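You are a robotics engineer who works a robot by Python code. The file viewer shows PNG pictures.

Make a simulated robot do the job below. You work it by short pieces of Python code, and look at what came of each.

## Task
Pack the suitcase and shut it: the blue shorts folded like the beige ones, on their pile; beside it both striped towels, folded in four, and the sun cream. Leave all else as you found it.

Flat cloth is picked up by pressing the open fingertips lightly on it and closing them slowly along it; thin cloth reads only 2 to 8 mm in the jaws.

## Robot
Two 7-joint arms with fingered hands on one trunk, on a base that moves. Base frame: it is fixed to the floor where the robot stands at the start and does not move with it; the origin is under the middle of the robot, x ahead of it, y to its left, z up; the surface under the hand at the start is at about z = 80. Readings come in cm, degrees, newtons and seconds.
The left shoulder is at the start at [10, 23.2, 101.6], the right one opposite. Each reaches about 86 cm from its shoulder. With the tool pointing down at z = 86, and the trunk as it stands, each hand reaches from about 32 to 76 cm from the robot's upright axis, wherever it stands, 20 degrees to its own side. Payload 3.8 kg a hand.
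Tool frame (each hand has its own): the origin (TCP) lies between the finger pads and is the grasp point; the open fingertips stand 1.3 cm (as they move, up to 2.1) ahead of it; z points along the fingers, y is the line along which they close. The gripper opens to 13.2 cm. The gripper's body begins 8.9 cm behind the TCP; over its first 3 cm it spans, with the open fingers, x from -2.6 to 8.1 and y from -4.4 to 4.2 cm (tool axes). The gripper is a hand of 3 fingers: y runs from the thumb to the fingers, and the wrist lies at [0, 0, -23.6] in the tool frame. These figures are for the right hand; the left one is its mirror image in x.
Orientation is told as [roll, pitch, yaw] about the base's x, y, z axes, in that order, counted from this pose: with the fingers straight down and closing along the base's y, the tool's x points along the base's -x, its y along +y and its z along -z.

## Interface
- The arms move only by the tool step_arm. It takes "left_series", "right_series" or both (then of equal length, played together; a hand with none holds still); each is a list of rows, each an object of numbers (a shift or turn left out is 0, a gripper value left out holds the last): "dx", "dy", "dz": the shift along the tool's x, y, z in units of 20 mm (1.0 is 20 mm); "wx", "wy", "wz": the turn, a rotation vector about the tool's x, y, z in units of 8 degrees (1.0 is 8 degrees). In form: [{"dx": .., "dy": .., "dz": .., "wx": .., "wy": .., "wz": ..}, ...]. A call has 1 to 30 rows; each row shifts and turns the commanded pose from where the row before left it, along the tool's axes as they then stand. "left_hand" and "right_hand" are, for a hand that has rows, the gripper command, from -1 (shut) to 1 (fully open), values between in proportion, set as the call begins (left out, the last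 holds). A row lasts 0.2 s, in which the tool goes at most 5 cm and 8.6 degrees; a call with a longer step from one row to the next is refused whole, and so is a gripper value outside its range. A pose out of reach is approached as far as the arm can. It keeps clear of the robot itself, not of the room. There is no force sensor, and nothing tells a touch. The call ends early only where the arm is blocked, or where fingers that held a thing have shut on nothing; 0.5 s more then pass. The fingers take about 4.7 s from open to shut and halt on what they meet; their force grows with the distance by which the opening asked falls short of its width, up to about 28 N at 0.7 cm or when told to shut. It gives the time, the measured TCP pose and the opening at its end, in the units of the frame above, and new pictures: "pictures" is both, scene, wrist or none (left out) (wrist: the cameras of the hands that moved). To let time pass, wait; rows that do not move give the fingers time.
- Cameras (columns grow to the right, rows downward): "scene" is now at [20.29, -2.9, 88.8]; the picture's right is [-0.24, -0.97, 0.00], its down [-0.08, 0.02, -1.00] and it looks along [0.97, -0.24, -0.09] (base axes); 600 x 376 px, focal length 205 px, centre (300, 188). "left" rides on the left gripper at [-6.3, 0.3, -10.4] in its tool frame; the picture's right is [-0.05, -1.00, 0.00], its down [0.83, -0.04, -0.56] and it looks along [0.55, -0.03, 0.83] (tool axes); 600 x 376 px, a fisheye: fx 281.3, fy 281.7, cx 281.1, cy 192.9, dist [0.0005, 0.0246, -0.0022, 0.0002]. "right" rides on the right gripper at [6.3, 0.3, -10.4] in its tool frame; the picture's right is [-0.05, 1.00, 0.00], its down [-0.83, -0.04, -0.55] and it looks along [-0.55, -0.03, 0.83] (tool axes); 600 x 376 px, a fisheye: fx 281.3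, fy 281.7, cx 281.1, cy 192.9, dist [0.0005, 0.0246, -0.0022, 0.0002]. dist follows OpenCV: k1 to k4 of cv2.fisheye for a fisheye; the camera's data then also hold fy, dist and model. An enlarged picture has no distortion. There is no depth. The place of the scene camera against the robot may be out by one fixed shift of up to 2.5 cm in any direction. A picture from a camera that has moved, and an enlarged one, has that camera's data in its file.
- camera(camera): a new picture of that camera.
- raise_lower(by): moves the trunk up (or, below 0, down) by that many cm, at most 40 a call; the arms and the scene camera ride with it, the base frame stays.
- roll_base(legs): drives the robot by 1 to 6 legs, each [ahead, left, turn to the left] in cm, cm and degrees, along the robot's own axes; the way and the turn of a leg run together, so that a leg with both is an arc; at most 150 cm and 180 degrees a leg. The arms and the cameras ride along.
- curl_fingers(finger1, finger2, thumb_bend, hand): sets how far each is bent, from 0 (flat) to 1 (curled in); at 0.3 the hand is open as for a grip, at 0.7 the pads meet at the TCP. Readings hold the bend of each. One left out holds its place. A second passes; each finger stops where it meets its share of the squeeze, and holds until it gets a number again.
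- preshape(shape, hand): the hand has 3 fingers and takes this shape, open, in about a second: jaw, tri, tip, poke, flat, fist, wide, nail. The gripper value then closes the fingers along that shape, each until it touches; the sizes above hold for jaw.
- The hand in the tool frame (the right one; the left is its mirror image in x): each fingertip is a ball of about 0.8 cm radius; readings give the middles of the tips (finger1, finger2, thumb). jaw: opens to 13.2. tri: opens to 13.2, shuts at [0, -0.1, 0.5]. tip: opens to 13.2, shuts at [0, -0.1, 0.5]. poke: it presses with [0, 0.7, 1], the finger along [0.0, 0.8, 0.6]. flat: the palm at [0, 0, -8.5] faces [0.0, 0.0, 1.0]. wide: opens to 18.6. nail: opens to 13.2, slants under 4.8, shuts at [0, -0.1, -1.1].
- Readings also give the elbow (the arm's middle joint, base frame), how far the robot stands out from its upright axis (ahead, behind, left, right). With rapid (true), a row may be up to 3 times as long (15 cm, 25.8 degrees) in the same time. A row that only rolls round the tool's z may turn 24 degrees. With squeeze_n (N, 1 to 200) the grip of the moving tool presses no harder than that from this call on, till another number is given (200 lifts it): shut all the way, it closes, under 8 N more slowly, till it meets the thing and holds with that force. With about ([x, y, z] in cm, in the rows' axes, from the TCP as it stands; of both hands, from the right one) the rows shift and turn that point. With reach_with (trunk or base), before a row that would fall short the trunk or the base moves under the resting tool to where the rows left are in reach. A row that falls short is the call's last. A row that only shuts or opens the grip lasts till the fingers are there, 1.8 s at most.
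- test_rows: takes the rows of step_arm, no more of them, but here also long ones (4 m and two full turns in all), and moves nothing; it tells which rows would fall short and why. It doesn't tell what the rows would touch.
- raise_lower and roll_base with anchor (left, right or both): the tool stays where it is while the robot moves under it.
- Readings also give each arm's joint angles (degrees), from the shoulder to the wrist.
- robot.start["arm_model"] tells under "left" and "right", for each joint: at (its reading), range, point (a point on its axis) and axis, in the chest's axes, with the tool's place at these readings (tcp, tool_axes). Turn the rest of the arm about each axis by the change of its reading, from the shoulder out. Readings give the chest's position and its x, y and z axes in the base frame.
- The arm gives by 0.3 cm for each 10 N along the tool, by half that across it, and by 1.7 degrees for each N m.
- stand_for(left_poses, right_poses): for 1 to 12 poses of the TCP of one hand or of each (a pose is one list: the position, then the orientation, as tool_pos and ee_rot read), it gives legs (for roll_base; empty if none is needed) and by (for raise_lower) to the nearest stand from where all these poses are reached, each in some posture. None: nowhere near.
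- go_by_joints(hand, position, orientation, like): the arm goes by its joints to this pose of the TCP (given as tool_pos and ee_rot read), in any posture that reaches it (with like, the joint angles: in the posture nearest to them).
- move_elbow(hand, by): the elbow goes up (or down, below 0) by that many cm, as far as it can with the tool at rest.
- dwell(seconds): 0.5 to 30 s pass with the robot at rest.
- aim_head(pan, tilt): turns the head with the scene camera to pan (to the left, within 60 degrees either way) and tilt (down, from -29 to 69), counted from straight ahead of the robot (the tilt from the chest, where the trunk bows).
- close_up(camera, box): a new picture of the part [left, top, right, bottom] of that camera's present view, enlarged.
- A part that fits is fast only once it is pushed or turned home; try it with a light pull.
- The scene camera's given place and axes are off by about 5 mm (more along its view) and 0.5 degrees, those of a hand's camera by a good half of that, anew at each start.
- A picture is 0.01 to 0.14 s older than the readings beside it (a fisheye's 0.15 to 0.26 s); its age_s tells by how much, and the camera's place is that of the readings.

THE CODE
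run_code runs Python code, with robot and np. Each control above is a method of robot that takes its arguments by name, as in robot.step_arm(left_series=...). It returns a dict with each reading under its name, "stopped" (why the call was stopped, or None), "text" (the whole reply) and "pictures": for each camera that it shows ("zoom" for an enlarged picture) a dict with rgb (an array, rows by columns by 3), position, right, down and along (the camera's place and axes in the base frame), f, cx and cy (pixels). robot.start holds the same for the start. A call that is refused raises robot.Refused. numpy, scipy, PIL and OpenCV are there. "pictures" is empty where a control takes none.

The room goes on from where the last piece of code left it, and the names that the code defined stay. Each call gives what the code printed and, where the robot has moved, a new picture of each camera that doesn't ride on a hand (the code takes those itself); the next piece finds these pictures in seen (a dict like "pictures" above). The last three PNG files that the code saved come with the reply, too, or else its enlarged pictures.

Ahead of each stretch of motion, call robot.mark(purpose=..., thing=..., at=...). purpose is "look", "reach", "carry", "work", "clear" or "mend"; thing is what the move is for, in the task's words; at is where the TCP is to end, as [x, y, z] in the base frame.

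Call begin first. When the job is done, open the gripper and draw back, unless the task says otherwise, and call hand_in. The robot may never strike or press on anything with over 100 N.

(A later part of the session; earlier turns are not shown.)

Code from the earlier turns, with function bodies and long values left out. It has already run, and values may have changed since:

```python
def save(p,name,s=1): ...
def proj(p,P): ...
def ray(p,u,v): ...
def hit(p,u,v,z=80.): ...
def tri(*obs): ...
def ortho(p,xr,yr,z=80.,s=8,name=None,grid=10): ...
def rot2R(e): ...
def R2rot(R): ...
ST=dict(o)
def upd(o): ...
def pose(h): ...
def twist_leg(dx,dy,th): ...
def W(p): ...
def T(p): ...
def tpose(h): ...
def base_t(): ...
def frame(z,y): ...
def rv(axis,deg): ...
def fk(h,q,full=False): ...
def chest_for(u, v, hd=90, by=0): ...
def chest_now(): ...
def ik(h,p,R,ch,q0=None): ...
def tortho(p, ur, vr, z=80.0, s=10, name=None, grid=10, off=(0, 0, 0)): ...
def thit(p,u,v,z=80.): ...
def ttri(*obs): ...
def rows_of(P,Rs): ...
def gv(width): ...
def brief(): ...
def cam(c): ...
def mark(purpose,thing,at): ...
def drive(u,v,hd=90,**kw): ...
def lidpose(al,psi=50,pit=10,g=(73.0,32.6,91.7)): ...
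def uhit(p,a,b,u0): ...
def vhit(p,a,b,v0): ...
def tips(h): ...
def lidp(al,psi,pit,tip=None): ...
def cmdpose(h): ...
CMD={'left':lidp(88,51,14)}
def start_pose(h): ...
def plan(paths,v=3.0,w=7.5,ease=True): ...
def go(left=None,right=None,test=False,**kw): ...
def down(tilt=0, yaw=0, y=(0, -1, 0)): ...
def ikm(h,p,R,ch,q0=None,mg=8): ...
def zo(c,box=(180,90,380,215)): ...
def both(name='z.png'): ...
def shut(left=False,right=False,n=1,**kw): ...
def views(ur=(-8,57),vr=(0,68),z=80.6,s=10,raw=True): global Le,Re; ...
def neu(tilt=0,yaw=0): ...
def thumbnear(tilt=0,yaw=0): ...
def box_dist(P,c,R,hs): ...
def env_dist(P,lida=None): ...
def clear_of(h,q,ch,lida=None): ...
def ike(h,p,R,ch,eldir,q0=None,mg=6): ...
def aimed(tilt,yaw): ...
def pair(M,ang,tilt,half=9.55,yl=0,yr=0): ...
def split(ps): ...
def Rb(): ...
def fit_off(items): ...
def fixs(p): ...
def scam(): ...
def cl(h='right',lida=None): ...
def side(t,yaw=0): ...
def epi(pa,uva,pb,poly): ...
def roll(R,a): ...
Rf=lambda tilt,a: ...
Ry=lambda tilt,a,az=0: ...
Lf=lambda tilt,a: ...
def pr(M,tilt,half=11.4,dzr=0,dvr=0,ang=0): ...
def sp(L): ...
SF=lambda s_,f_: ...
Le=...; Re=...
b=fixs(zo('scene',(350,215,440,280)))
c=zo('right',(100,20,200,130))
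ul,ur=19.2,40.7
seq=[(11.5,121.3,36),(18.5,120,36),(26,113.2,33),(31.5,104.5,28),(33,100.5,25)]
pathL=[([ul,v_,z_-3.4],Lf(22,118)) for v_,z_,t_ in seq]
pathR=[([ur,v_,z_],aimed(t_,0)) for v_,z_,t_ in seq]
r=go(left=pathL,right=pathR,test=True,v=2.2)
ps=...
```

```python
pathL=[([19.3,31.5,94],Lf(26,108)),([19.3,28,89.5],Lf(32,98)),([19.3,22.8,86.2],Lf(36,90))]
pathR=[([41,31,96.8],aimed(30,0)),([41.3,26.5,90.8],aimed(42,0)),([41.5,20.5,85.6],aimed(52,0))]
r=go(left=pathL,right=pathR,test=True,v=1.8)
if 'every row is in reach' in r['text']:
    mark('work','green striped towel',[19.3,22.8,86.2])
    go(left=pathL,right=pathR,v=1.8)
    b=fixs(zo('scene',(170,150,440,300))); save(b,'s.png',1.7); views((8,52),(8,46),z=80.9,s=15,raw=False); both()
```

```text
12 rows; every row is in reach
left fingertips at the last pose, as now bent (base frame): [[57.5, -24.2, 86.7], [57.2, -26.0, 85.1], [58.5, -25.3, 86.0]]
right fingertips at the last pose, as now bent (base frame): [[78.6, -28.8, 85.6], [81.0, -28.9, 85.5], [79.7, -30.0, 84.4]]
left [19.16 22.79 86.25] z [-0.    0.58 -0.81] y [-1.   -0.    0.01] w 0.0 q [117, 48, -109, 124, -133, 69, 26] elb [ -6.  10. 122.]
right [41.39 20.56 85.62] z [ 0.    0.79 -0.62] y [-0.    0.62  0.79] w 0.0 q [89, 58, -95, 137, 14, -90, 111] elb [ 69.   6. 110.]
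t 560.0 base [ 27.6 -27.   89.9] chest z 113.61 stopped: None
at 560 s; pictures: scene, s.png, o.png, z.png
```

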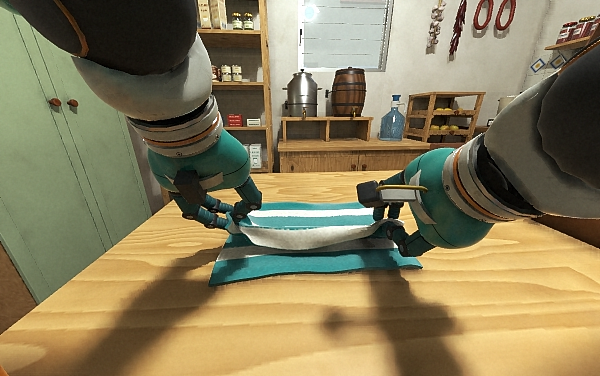

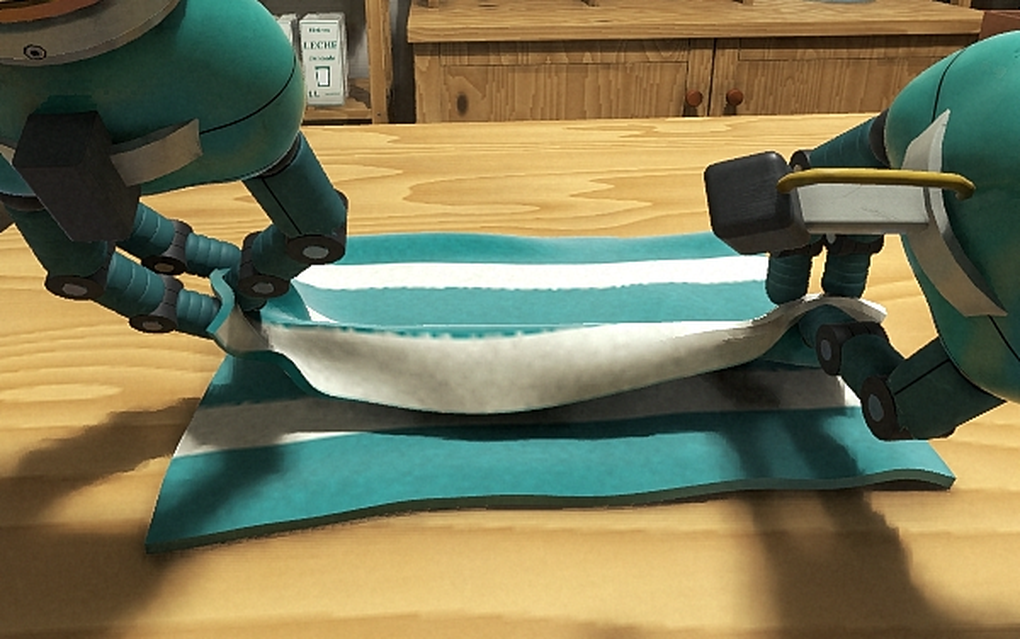

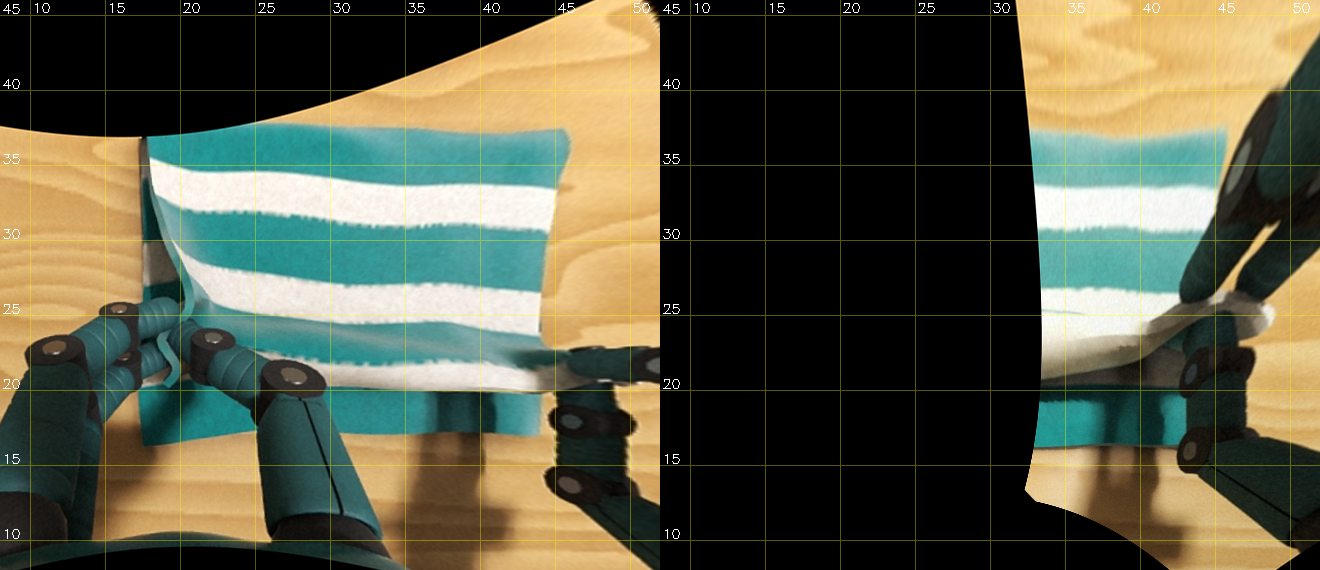

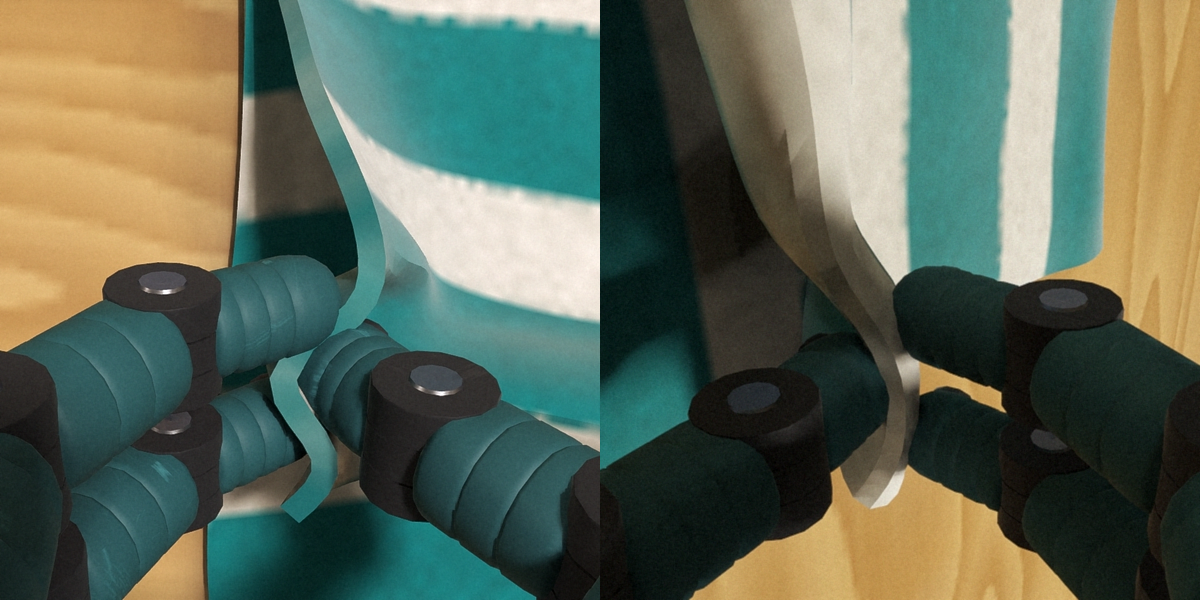

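```python
go(left=[([18.8,21.5,86.4],Lf(36,90))],right=[([41.8,20.2,86],aimed(52,0))],v=0.7,quiet=True)
mark('clear','green striped towel',[17,22,96])
go(left=[([17,21.5,86.8],Lf(34,90))],right=[([42,20,86.4],aimed(52,0))],lg=gv(4.5),rg=gv(6),v=0.25,quiet=True)
go(left=[([15.5,21.5,88.5],Lf(28,90)),([16,24,93],Lf(18,90)),([18,30,95],Lf(6,90))],right=[([42.3,15.5,86.2],aimed(48,0)),([42.3,15,89],aimed(40,0)),([40,19,97],Lf(18,20))],v=[1.2,1.5,3.0])
b=fixs(zo('scene',(170,150,440,300))); save(b,'s.png',1.7); views((8,52),(8,46),z=80.8,s=15,raw=False)
```

```text
!! left off by 8.1
!! right off by 11.19
left [15.68 22.93 91.8 ] z [ 0.    0.36 -0.93] y [-1.  0.  0.] w 4.7 q [126, 59, -108, 119, -101, 61, 0] elb [-10.   6. 127.]
right [42.18 15.19 86.71] z [-0.    0.7  -0.71] y [-0.    0.71  0.7 ] w 6.08 q [20, -6, -16, 144, -20, -101, 7] elb [ 47. -20.  81.]
t 566.8 base [ 27.6 -27.   89.9] chest z 113.46 stopped: None
at 567 s; pictures: scene, s.png, o.png
```

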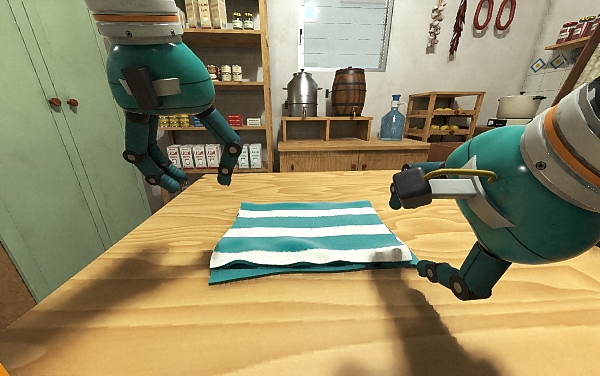

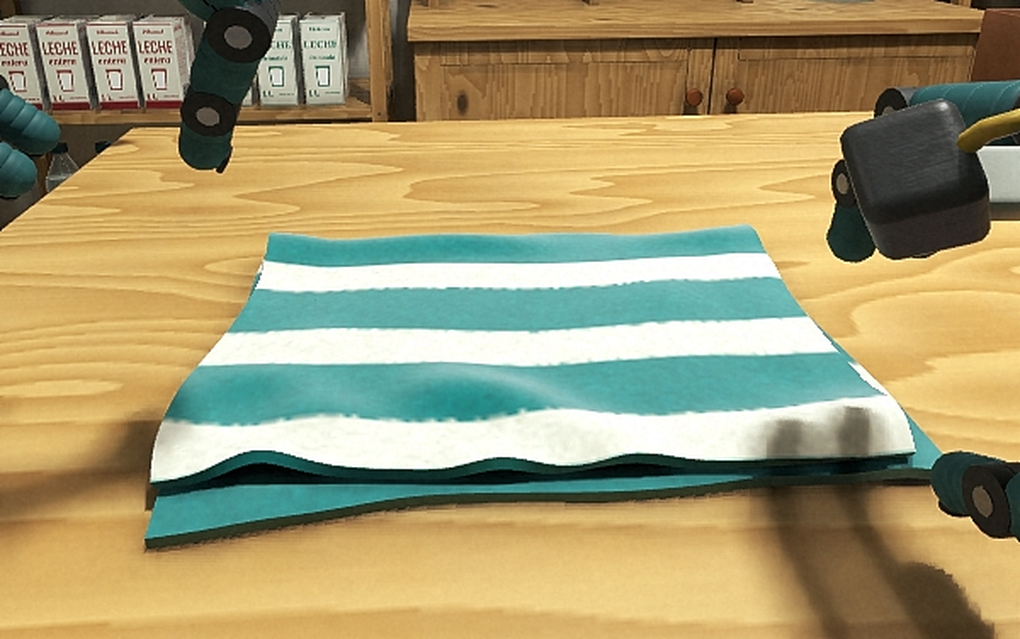

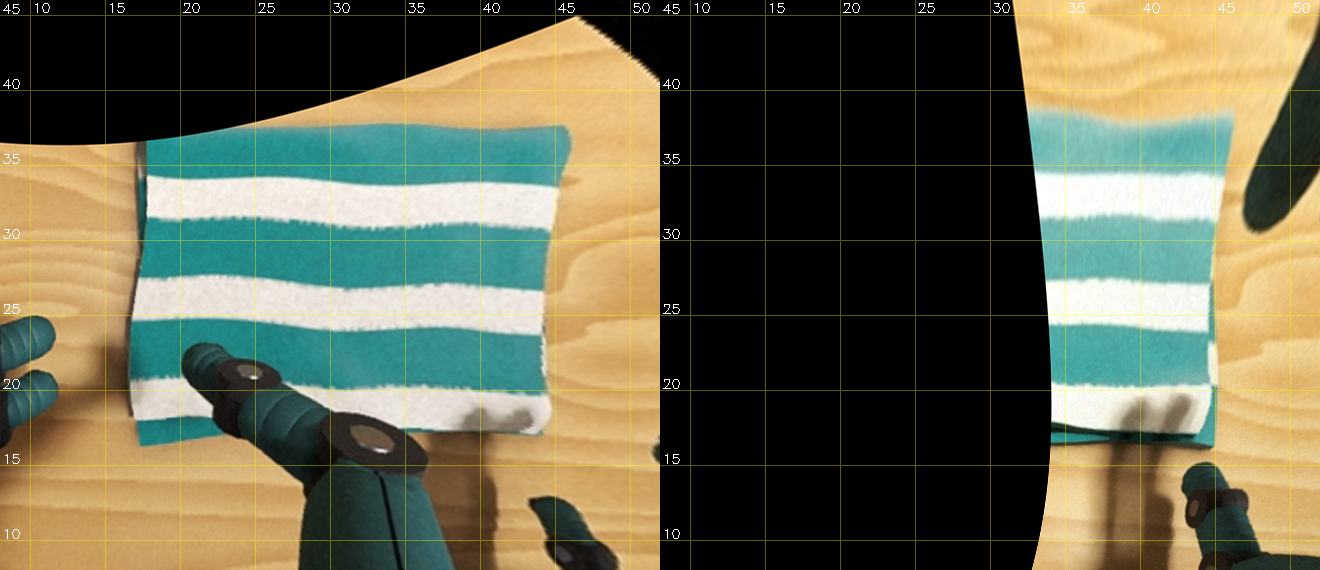

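```python
print(ST['text'][-700:] if 'text' in ST else '')
CMD.clear()
q0=np.array(ST['right_joint angles'],float)
for P,R in [([43,17,95],aimed(42,0)),([44,20,102],Lf(35,20))]:
    q,e=ikm('right',np.array(P,float),R,chest_now(),q0=q0); print(q.round(),e,clear_of('right',q,chest_now()))
r=go(right=[([43,18,94],aimed(40,0)),([44,21,101],Lf(32,15))],test=True,v=2.5)
```

```text
7, 3.81, 0.54], [0.03, -3.96, 0.45]]
right_joint angles: [19.5, -6.1, -16.0, 144.0, -20.2, -100.8, 6.7]
right_elbow: [81.81, -70.71, 80.81]
right hand out of reach, approached as far as the arm can: row 7 (row 7: joint 4 at its end (1 is at the shoulder); short by 0.9 cm and 2.0 degrees)
left joints allow a turn about the tool's z of: [170.0, -170.0]
right joints allow a turn about the tool's z of: [0.0, -190.0]
trunk travel left (down, up): [-43.2, 5.0]
robot x, y, heading: [62.07, -75.76, 85.2]
stands out: [53.0, 28.0, 45.0, 31.0]
chest position: [62.15, -73.82, 113.46]
chest axes: [[0.0802, 0.9423, -0.325], [-0.9964, 0.0847, -0.0003], [0.0272, 0.3239, 0.9457]]
head pan, tilt: [-4.1, 19.9]
[  37.  -15.   -6.  136.  -28. -107.   -3.] 5.4575501111579445 ({'lid': 61.3, 'wall': 30.1, 'table': 6.0}, array([ 41., -12.,  84.]))
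[  44.  -15.    1.  136.  -26. -107.  -27.] 10.17277909301812 ({'lid': 61.2, 'wall': 29.2, 'table': 3.8}, array([40., -9., 85.]))
8 rows; right hand would fall short: row 1, 2, 3, 4, 5, 6, 7, 8 (row 1: the arm would meet the robot's body; short by 0.9 cm and 1.0 degrees; another posture of the arm reaches the last pose; with reach_with the robot looks for a place from which the rows are in reach)
right fingertips at the last pose, as now bent (base frame): [[80.6, -26.0, 102.4], [82.9, -25.7, 102.7], [83.2, -32.4, 98.7]]
at 567 s; pictures: scene
```

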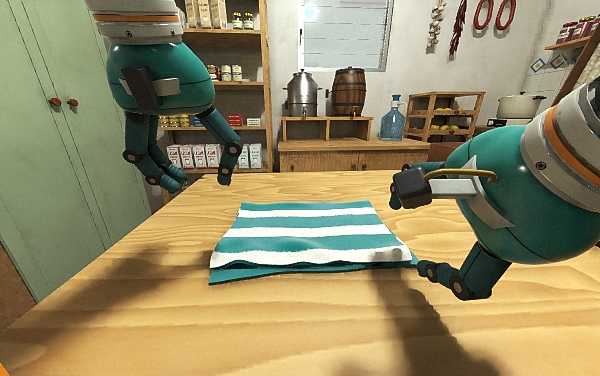

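```python
for P,R in [([45,16.5,89],aimed(40,0)),([44,16,88],aimed(36,0)),([46,18,90],aimed(44,0)),([42.2,15.2,88],aimed(35,0))]:
    r=go(right=[(P,R)],test=True,v=1.5)
```

```text
4 rows; right hand would fall short: row 1, 2, 3, 4 (row 1: the arm would meet the robot's body; short by 0.5 cm and 1.0 degrees; another posture of the arm reaches the last pose; with reach_with the robot looks for a place from which the rows are in reach)
right fingertips at the last pose, as now bent (base frame): [[82.1, -30.5, 91.1], [84.5, -30.7, 91.1], [82.8, -36.6, 86.2]]
2 rows; every row is in reach
right fingertips at the last pose, as now bent (base frame): [[81.1, -30.8, 89.9], [83.5, -31.0, 89.9], [81.7, -37.2, 85.4]]
5 rows; right hand would fall short: row 1, 2, 3, 4, 5 (row 1: the arm would meet the robot's body; short by 0.4 cm and 0.0 degrees; another posture of the arm reaches the last pose; with reach_with the robot looks for a place from which the rows are in reach)
right fingertips at the last pose, as now bent (base frame): [[83.3, -29.3, 92.3], [85.6, -29.5, 92.3], [84.0, -35.0, 87.0]]
2 rows; every row is in reach
right fingertips at the last pose, as now bent (base frame): [[79.2, -31.4, 89.8], [81.6, -31.6, 89.8], [79.9, -37.9, 85.4]]
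at 567 s; pictures: scene
```

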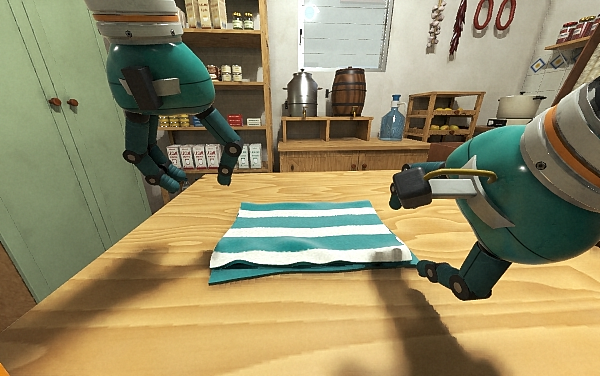

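```python
mark('mend','green striped towel',[44,16,88])
go(right=[([44,16,88],aimed(36,0))],v=1.5)
o=upd(robot.move_elbow(hand='right',by=28)); CMD.clear(); brief(); print(cl())
```

```text
left [15.67 22.92 91.71] z [-0.    0.36 -0.93] y [-1. -0.  0.] w 4.7 q [126, 59, -108, 118, -102, 61, 0] elb [-10.   6. 127.]
right [44.01 16.   88.02] z [-0.01  0.58 -0.81] y [0.   0.81 0.58] w 6.08 q [31, -12, -4, 141, -19, -115, -3] elb [ 43. -15.  82.]
t 567.7 base [ 27.6 -27.   89.9] chest z 113.55 stopped: None
left [15.7  22.94 91.78] z [-0.    0.36 -0.93] y [-1.  0.  0.] w 4.7 q [126, 59, -108, 118, -102, 61, 0] elb [-10.   6. 127.]
right [44.02 16.02 88.06] z [-0.    0.59 -0.81] y [0.   0.81 0.59] w 6.08 q [31, -12, -4, 142, -20, -115, -3] elb [ 43. -15.  82.]
t 568.1 base [ 27.6 -27.   89.9] chest z 113.55 stopped: None
({'lid': 60.9, 'wall': 26.6, 'table': 7.4}, array([ 43., -15.,  82.]))
at 568 s; pictures: scene
```

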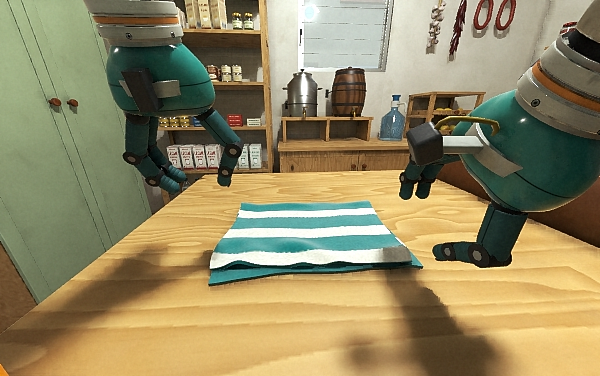

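```python
print(o['text'][-500:])
q0=np.array(ST['right_joint angles'],float)
for P,R in [([44,22,90],aimed(55,0)),([47,22,90],aimed(55,10))]:
    r=go(right=[(P,R)],test=True,v=1.5)
    q=q0
    for ang in [-20,0,20,40,60,80,100]:
        d=[np.sin(np.radians(ang)),0,-np.cos(np.radians(ang))]
        q,e=ike('right',np.array(P,float),R,chest_now(),d,q0=q,mg=0); print(ang,q.round(),round(e,2),clear_of('right',q,chest_now()))
```

```text
.55], [-1.17, 3.81, 0.54], [0.03, -3.96, 0.45]]
right_joint angles: [30.7, -11.7, -3.8, 141.5, -19.6, -115.2, -3.2]
right_elbow: [78.9, -64.72, 82.5]
right hand out of reach, approached as far as the arm can: row 1
trunk travel left (down, up): [-43.2, 5.0]
robot x, y, heading: [62.08, -75.76, 85.2]
stands out: [53.0, 28.0, 45.0, 32.0]
chest position: [62.17, -73.85, 113.55]
chest axes: [[0.0802, 0.9431, -0.3227], [-0.9964, 0.0847, -0.0001], [0.0273, 0.3215, 0.9465]]
head pan, tilt: [-4.1, 19.9]
6 rows; every row is in reach
right fingertips at the last pose, as now bent (base frame): [[81.5, -25.6, 92.8], [83.9, -25.8, 92.8], [82.4, -30.2, 86.5]]
-20 [ 24. -21.  -0. 138. -20. -84. -12.] 0.01 ({'lid': 61.5, 'wall': 26.5, 'table': 9.4}, array([ 39., -19.,  83.]))
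0 [ 26.  -1.  -9. 138. -14. -90.   9.] 0.01 ({'lid': 58.4, 'wall': 25.0, 'table': 7.2}, array([ 49., -16.,  81.]))
20 [ 30.  17. -18. 138.  -8. -94.  29.] 0.01 ({'lid': 49.1, 'wall': 17.4, 'table': 5.7}, array([ 59., -13.,  83.]))
40 [ 37.  34. -28. 139.  -1. -96.  48.] 0.0 ({'lid': 40.3, 'wall': 9.7, 'table': 4.9}, array([66., -9., 87.]))
60 [ 47.  48. -40. 139.   6. -95.  66.] 0.0 ({'lid': 34.2, 'wall': 4.2, 'table': 8.2}, array([71., -5., 94.]))
80 [ 61.  59. -58. 140.  11. -92.  84.] 0.01 ({'lid': 32.4, 'wall': 6.2, 'table': 11.5}, array([ 74.,  -1., 101.]))
100 [ 83.  65. -82. 141.  14. -88. 102.] 0.01 ({'lid': 34.6, 'wall': 13.6, 'table': 11.5}, array([ 73.,   3., 110.]))
6 rows; every row is in reach
right fingertips at the last pose, as now bent (base frame): [[84.1, -26.1, 92.8], [86.4, -25.8, 92.8], [85.7, -30.5, 86.5]]
-20 [ 29. -20.  16. 140.  -1. -91. -27.] 0.01 ({'lid': 56.4, 'wall': 22.1, 'table': 8.1}, array([ 40., -16.,  83.]))
0 [ 25.  -0.   4. 140.   5. -90.  -5.] 0.01 ({'lid': 55.6, 'wall': 21.1, 'table': 7.3}, array([ 51., -17.,  81.]))
20 [ 25.  21.  -5. 140.  11. -87.  17.] 0.01 ({'lid': 47.4, 'wall': 16.2, 'table': 7.3}, array([ 62., -15.,  83.]))
40 [ 29.  40. -15. 140.  15. -82.  37.] 0.01 ({'lid': 37.7, 'wall': 10.7, 'table': 8.6}, array([ 70., -13.,  88.]))
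60 [ 36.  57. -28. 140.  16. -77.  57.] 0.0 ({'lid': 31.2, 'wall': 8.3, 'table': 11.5}, array([ 76., -10.,  96.]))
80 [ 51.  71. -48. 141.  15. -72.  75.] 0.0 ({'lid': 29.4, 'wall': 10.5, 'table': 11.5}, array([ 79.,  -6., 104.]))
100 [ 76.  79. -79. 142.  12. -68.  94.] 0.01 ({'lid': 30.9, 'wall': 15.0, 'table': 11.5}, array([ 78.,  -3., 112.]))
at 568 s; pictures: scene
```

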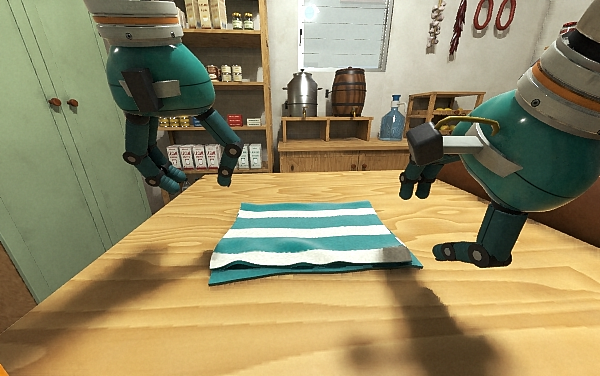

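```python
mark('mend','green striped towel',[47,22,90])
go(right=[([47,22,90],aimed(55,10))],v=1.6); print(cl())
if T(np.array(ST['right_elbow']))[0]>52:
    o=upd(robot.move_elbow(hand='right',by=28)); CMD.clear(); brief(); print(cl())
```

```text
left [15.69 22.94 91.79] z [-0.    0.36 -0.93] y [-1. -0.  0.] w 4.7 q [126, 59, -108, 118, -102, 61, 0] elb [-10.   6. 127.]
right [47.03 22.   90.01] z [-0.14  0.81 -0.57] y [-0.1   0.56  0.82] w 6.08 q [25, -6, 7, 140, 3, -90, -11] elb [ 48. -17.  81.]
t 569.8 base [ 27.6 -27.   89.9] chest z 113.55 stopped: None
({'lid': 56.5, 'wall': 22.0, 'table': 7.5}, array([ 48., -17.,  81.]))
at 570 s; pictures: scene
```

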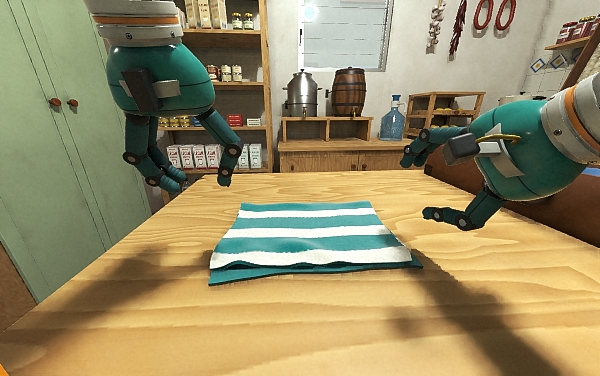

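```python
q0=np.array(ST['right_joint angles'],float); ch=chest_now()
Pt,Rt=np.array([38,22,100.]),Lf(15,50)
q1,e=ikm('right',Pt,Rt,ch); print(q1.round(),e)
for s in np.linspace(0,1,11):
    q=q0+(q1-q0)*s; a_,B_=fk('right',q); p=ch[0]+ch[1]@a_; Rr=ch[1]@B_
    print(round(s,1),p.round(),Rr[:,2].round(2),clear_of('right',q,ch))
```

```text
[101.  55. -59. 112.  83. -98.  28.] 3.4368756342680875e-05
0.0 [47. 22. 90.] [-0.14  0.81 -0.57] ({'lid': 56.5, 'wall': 22.0, 'table': 7.5}, array([ 48., -17.,  81.]))
0.1 [40. 24. 94.] [-0.33  0.8  -0.51] ({'lid': 56.6, 'wall': 22.1, 'table': 4.9}, array([ 50., -12.,  82.]))
0.2 [33. 24. 97.] [-0.47  0.73 -0.49] ({'lid': 53.9, 'wall': 19.5, 'table': 2.1}, array([52., -8., 84.]))
0.3 [29. 23. 99.] [-0.56  0.64 -0.52] ({'lid': 50.9, 'wall': 15.9, 'table': 1.0}, array([54., -3., 86.]))
0.4 [25. 22. 99.] [-0.59  0.55 -0.59] ({'lid': 48.4, 'wall': 12.9, 'table': 3.6}, array([56.,  0., 90.]))
0.5 [24. 20. 99.] [-0.57  0.47 -0.68] ({'lid': 46.5, 'wall': 11.0, 'table': 7.5}, array([58.,  4., 94.]))
0.6 [25. 20. 98.] [-0.49  0.41 -0.77] ({'lid': 45.1, 'wall': 10.8, 'table': 11.9}, array([60.,  6., 98.]))
0.7 [27. 20. 97.] [-0.38  0.37 -0.85] ({'lid': 44.3, 'wall': 12.1, 'table': 16.6}, array([ 61.,   8., 103.]))
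0.8 [30. 21. 97.] [-0.25  0.34 -0.91] ({'lid': 43.9, 'wall': 14.7, 'table': 21.5}, array([ 63.,   9., 107.]))
0.9 [34. 21. 98.] [-0.11  0.3  -0.95] ({'lid': 43.5, 'wall': 18.1, 'table': 23.8}, array([ 65.,   9., 112.]))
1.0 [ 38.  22. 100.] [ 0.    0.26 -0.97] ({'lid': 43.0, 'wall': 21.7, 'table': 25.8}, array([ 66.,   8., 117.]))
at 570 s; pictures: none, as the robot has not moved
```

```python
o=upd(robot.move_elbow(hand='right',by=30)); CMD.clear(); brief(); print(cl()); print([l for l in o['text'].splitlines() if 'reach' in l or 'short' in l])
```

```text
left [15.72 22.94 91.78] z [-0.    0.36 -0.93] y [-1.  0.  0.] w 4.7 q [126, 59, -108, 118, -101, 61, 0] elb [-10.   6. 127.]
right [47.04 22.02 90.03] z [-0.13  0.81 -0.57] y [-0.1   0.56  0.82] w 6.08 q [72, 78, -73, 142, 12, -70, 90] elb [ 78.  -3. 111.]
t 573.0 base [ 27.6 -27.   89.9] chest z 113.52 stopped: None
({'lid': 30.5, 'wall': 14.2, 'table': 11.5}, array([ 79.,  -3., 111.]))
[]
at 573 s; pictures: scene
```

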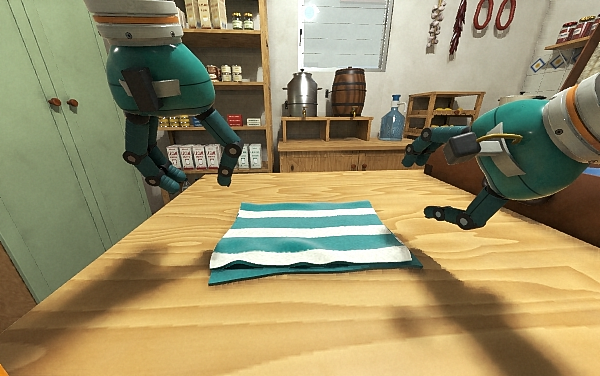

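```python
mark('reach','green striped towel',[19.3,34,81.4])
drive(33.5,-26.8,90); CMD.clear(); brief()
pathL=[([20,31,93],neu(8)),([19.3,34,90],neu(2)),([19.3,34,85],side(4))]
pathR=[([42,24,96],Lf(30,35)),([25,20.5,92],Lf(8,80)),([19.2,19.7,85],side(4))]
r=go(left=pathL,right=pathR,test=True,v=3)
if 'every row is in reach' in r['text']:
    go(left=pathL,right=pathR,v=3,lg=gv(4.5),rg=gv(4.5))
    views((9,33),(12,42),z=80.7,s=24,raw=False); ps=scam(); save(ps,'s.png',1.7)
```

```text
drive: [ 33.2 -27.   90. ] None head pan, tilt: [-4.1, 19.9]
left [21.45 23.07 91.78] z [-0.    0.36 -0.93] y [-1. -0.  0.] w 4.7 q [126, 59, -108, 118, -101, 61, 0] elb [ -4.   6. 127.]
right [52.78 22.25 89.98] z [-0.14  0.81 -0.57] y [-0.11  0.56  0.82] w 6.08 q [72, 78, -73, 142, 12, -70, 90] elb [ 84.  -3. 111.]
t 574.6 base [ 33.2 -27.   90. ] chest z 113.52 stopped: None
16 rows; every row is in reach
left fingertips at the last pose, as now bent (base frame): [[55.9, -12.8, 84.3], [55.7, -15.2, 84.3], [62.0, -14.5, 84.8]]
right fingertips at the last pose, as now bent (base frame): [[53.7, -29.5, 84.3], [53.9, -27.1, 84.3], [61.5, -28.9, 84.9]]
left [19.33 33.99 85.02] z [ 0.07  0.   -1.  ] y [-1.    0.   -0.07] w 4.7 q [110, 44, -101, 66, -69, 68, -50] elb [  1.  11. 118.]
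right [19.22 19.65 85.06] z [ 0.07 -0.   -1.  ] y [-1.    0.   -0.07] w 4.48 q [108, 6, -78, 61, 87, -88, -14] elb [ 46.  10. 112.]
t 578.2 base [ 33.3 -27.   90. ] chest z 113.55 stopped: None
at 578 s; pictures: scene, o.png, s.png
```

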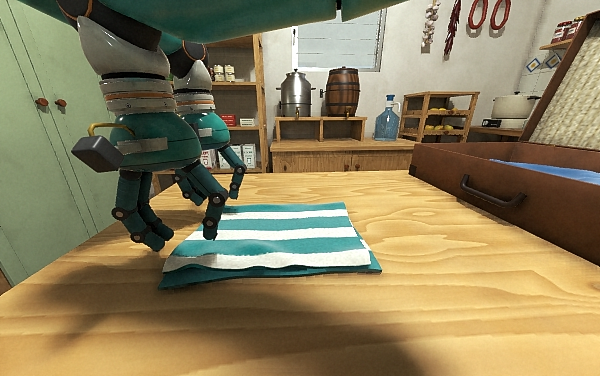

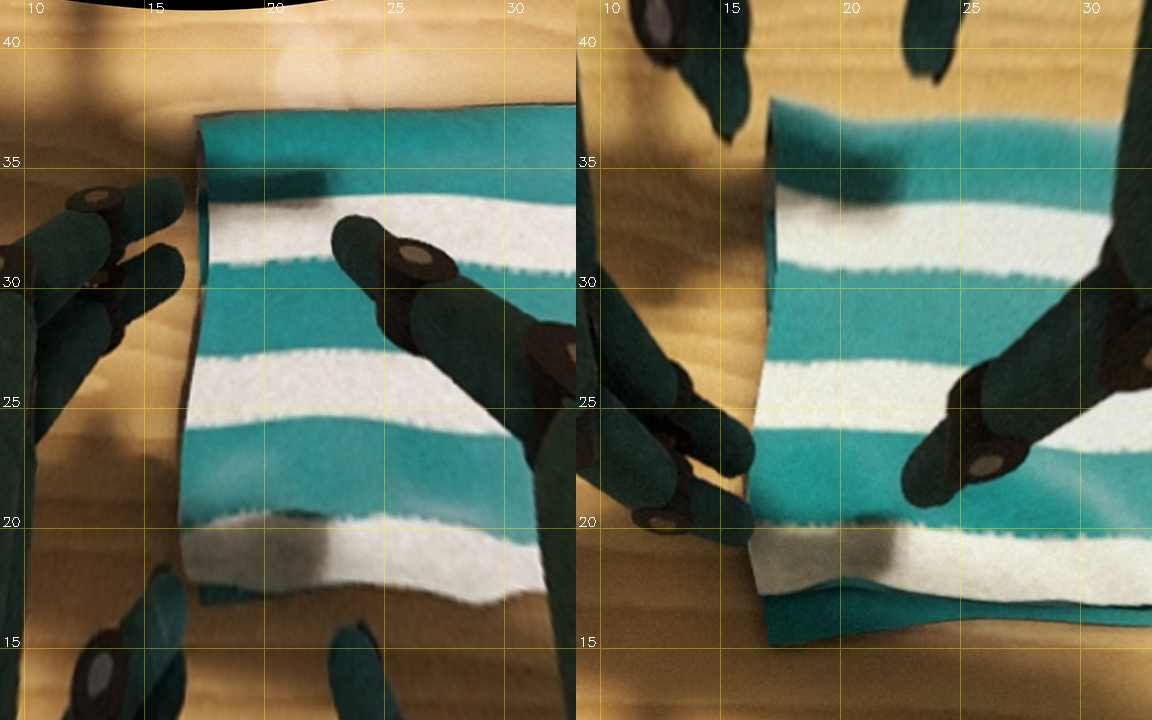

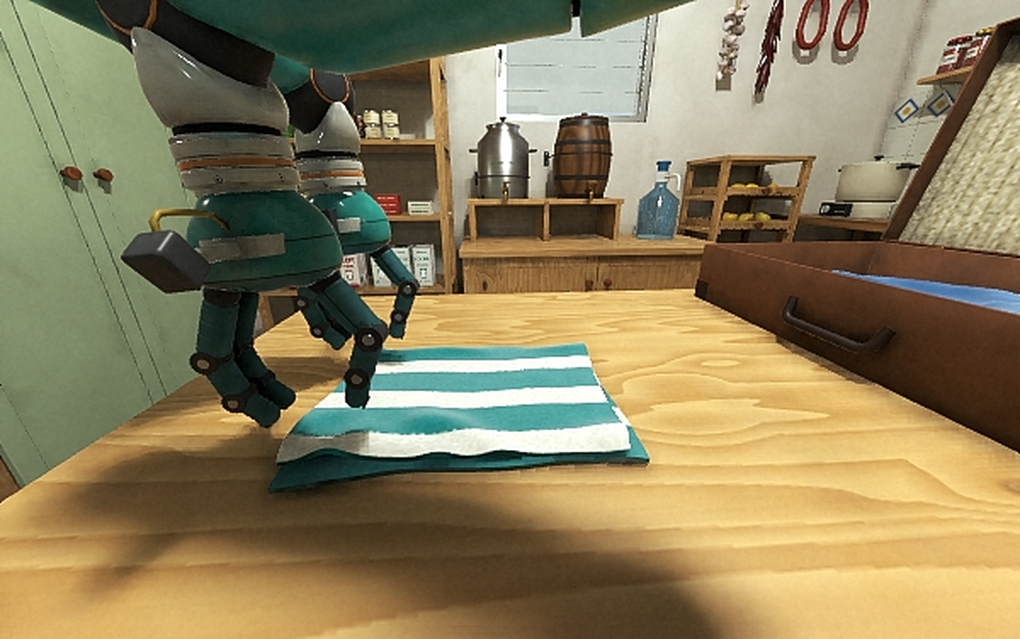

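```python
S4=side(4)
go(left=[([19.4,34,83],S4),([19.4,34,81.4],S4)],right=[([18.4,19.5,83],S4),([18.4,19.5,81.4],S4)],v=1.2)
go(left=[([20.1,34,81.35],S4)],right=[([19.7,19.5,81.35],S4)],lg=-1,rg=-1,v=0.2,quiet=True)
o=shut(left=True,right=True); brief()
mark('work','green striped towel',[39.5,34,84.7])
go(left=[([21.2,34,86],side(2))],right=[([20.9,19.5,86],side(2))],v=1.5)
both(); b=fixs(zo('scene',(130,150,410,320))); save(b,'s.png',1.7); views((14,52),(10,42),z=80.8,s=16,raw=False)
```

```text
left [19.42 34.03 81.7 ] z [ 0.07  0.01 -1.  ] y [-1.    0.   -0.07] w 4.7 q [107, 42, -101, 64, -70, 65, -50] elb [  2.  11. 116.]
right [18.32 19.44 81.75] z [ 0.07 -0.   -1.  ] y [-1.    0.   -0.07] w 4.55 q [106, 3, -81, 56, 86, -85, -15] elb [ 44.   9. 110.]
t 579.7 base [ 33.3 -27.   90. ] chest z 113.49 stopped: None
left [20.11 34.05 81.65] z [ 0.07  0.01 -1.  ] y [-1.    0.   -0.07] w 0.92 q [107, 42, -101, 64, -70, 65, -50] elb [  2.  11. 115.]
right [19.67 19.47 81.64] z [ 0.08  0.   -1.  ] y [-1.    0.   -0.08] w 1.01 q [105, 6, -81, 60, 86, -85, -13] elb [ 46.  10. 110.]
t 582.4 base [ 33.3 -27.   90. ] chest z 113.46 stopped: None
left [21.19 34.02 86.06] z [ 0.03  0.   -1.  ] y [-1.    0.   -0.03] w 0.9 q [112, 41, -100, 65, -70, 70, -48] elb [  3.  11. 118.]
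right [20.85 19.47 86.08] z [ 0.04  0.   -1.  ] y [-1.    0.   -0.04] w 0.92 q [107, 12, -78, 69, 87, -87, -11] elb [ 49.  11. 112.]
t 583.9 base [ 33.3 -27.   90. ] chest z 113.47 stopped: None
at 584 s; pictures: scene, z.png, s.png, o.png
```

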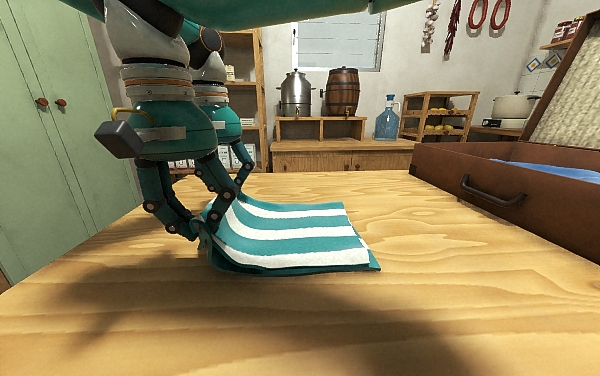

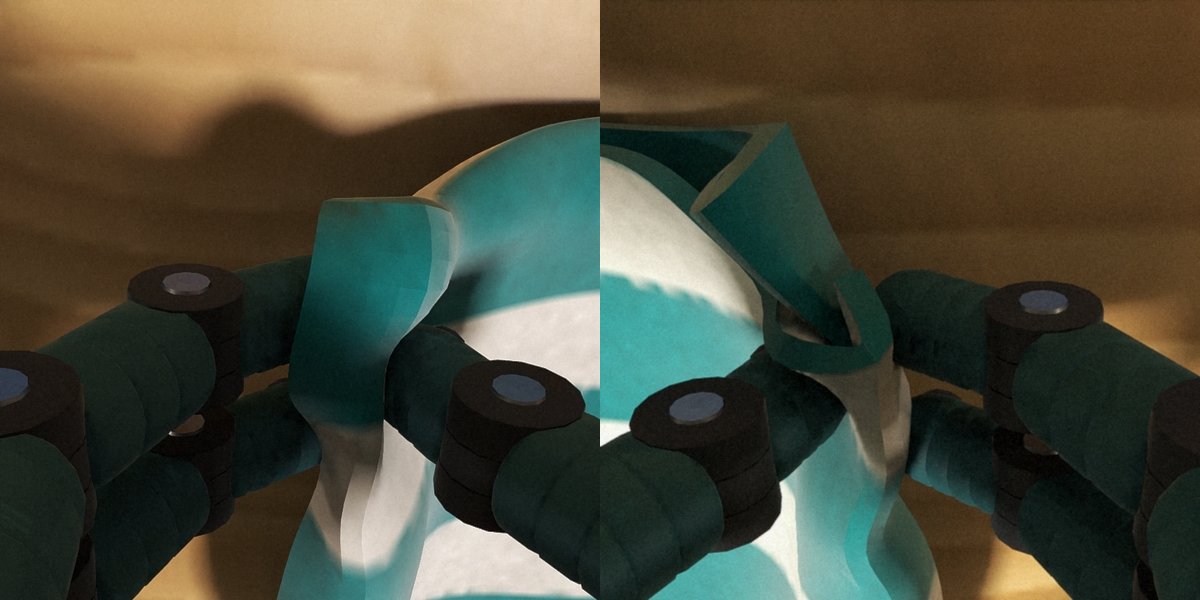

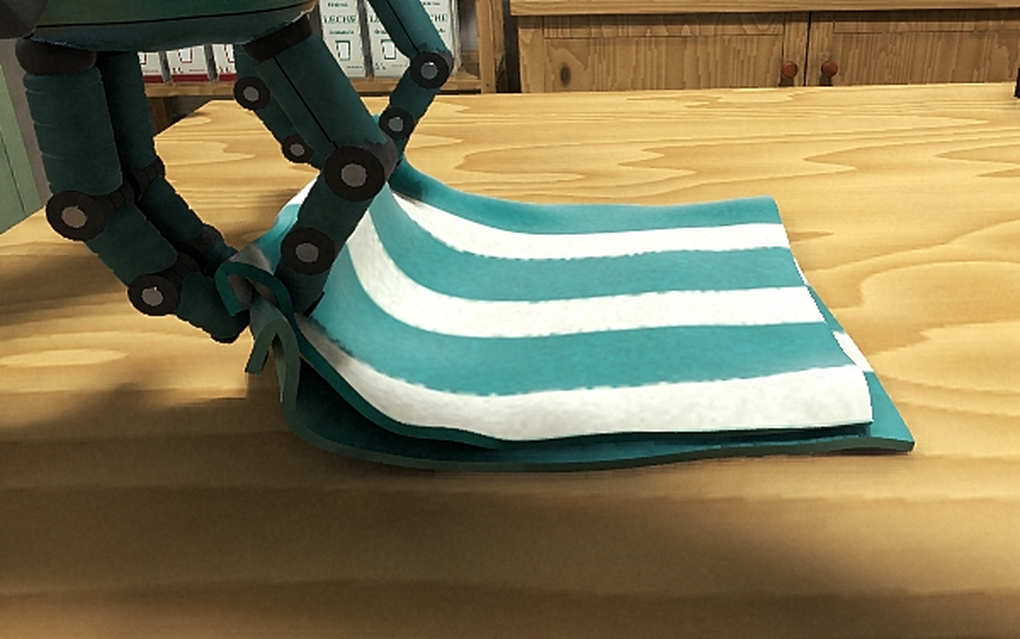

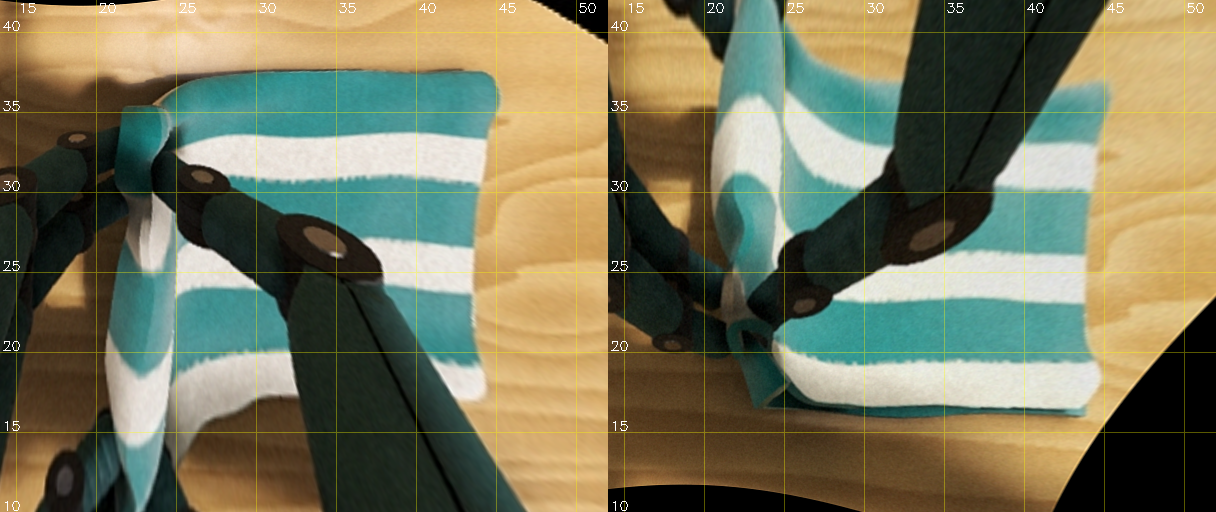

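```python
brief()
both()
```

```text
left [21.19 34.02 86.06] z [ 0.03  0.   -1.  ] y [-1.    0.   -0.03] w 0.9 q [112, 41, -100, 65, -70, 70, -48] elb [  3.  11. 118.]
right [20.85 19.47 86.08] z [ 0.04  0.   -1.  ] y [-1.    0.   -0.04] w 0.92 q [107, 12, -78, 69, 87, -87, -11] elb [ 49.  11. 112.]
t 583.9 base [ 33.3 -27.   90. ] chest z 113.47 stopped: None
at 584 s; pictures: z.png
```

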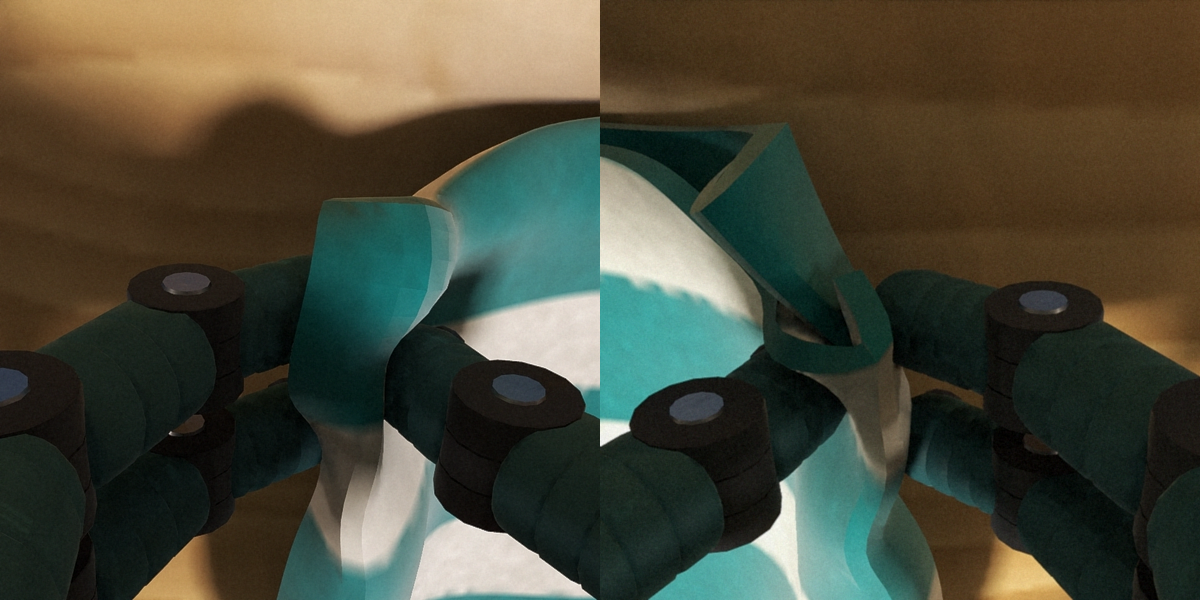

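```python
S=scam(); save(S,'s.png',2)
views((5,55),(5,48),z=81,s=12,raw=False)
```

```text
at 584 s; pictures: s.png, o.png
```

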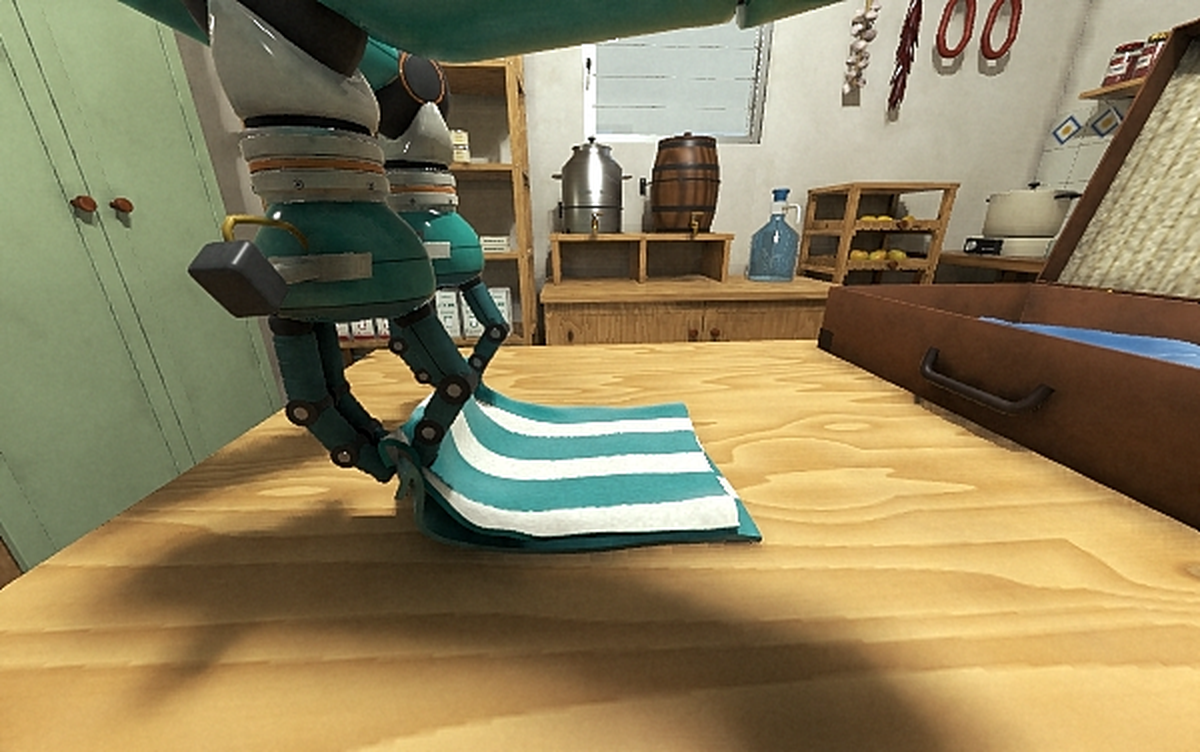

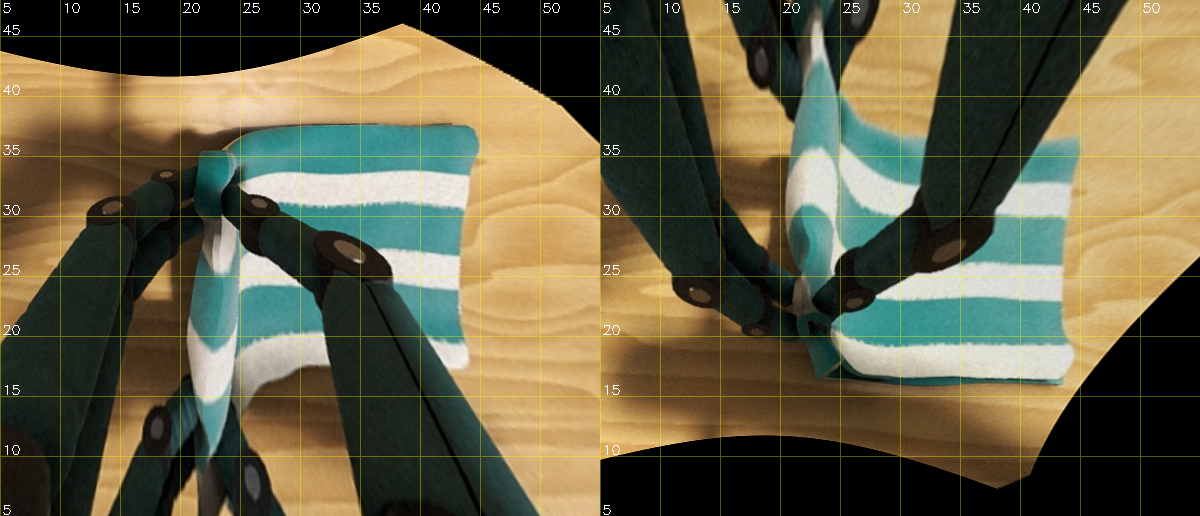

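```python
arc=[(24,89.5,0,2),(28,91,-2,5),(32,90.3,-5,9),(35.3,87.8,-8,12),(37.3,85.0,-10,14)]
Lp=[((u+0.15,33.8,z),SF(s,f)) for u,z,s,f in arc]
Rp=[((u-0.15,19.4,z),SF(1.5*s,f)) for u,z,s,f in arc]
r=go(left=Lp,right=Rp,v=1.5,test=True)
if 'every row is in reach' in r['text']:
    mark('work','green striped towel: second fold',(37.3,26.6,85))
    go(left=Lp,right=Rp,v=1.5)
    views((15,60),(5,48),z=81.5,s=12,raw=True)
```

```text
15 rows; every row is in reach
left fingertips at the last pose, as now bent (base frame): [[76.9, -14.7, 84.9], [76.6, -17.0, 84.4], [78.7, -16.0, 84.5]]
right fingertips at the last pose, as now bent (base frame): [[75.1, -31.4, 84.4], [75.1, -29.0, 84.9], [77.2, -30.3, 84.4]]
left [37.49 33.78 85.01] z [-0.18  0.24 -0.95] y [-0.98 -0.04  0.17] w 0.92 q [119, 12, -108, 52, -80, 70, -25] elb [ 20.  11. 117.]
right [37.09 19.38 84.99] z [-0.26  0.24 -0.94] y [-0.97 -0.06  0.25] w 0.86 q [92, 53, -76, 117, 68, -68, -4] elb [ 72.   8. 111.]
t 587.4 base [ 33.3 -27.   90. ] chest z 113.5 stopped: None
at 587 s; pictures: scene, l.png, r.png, o.png
```

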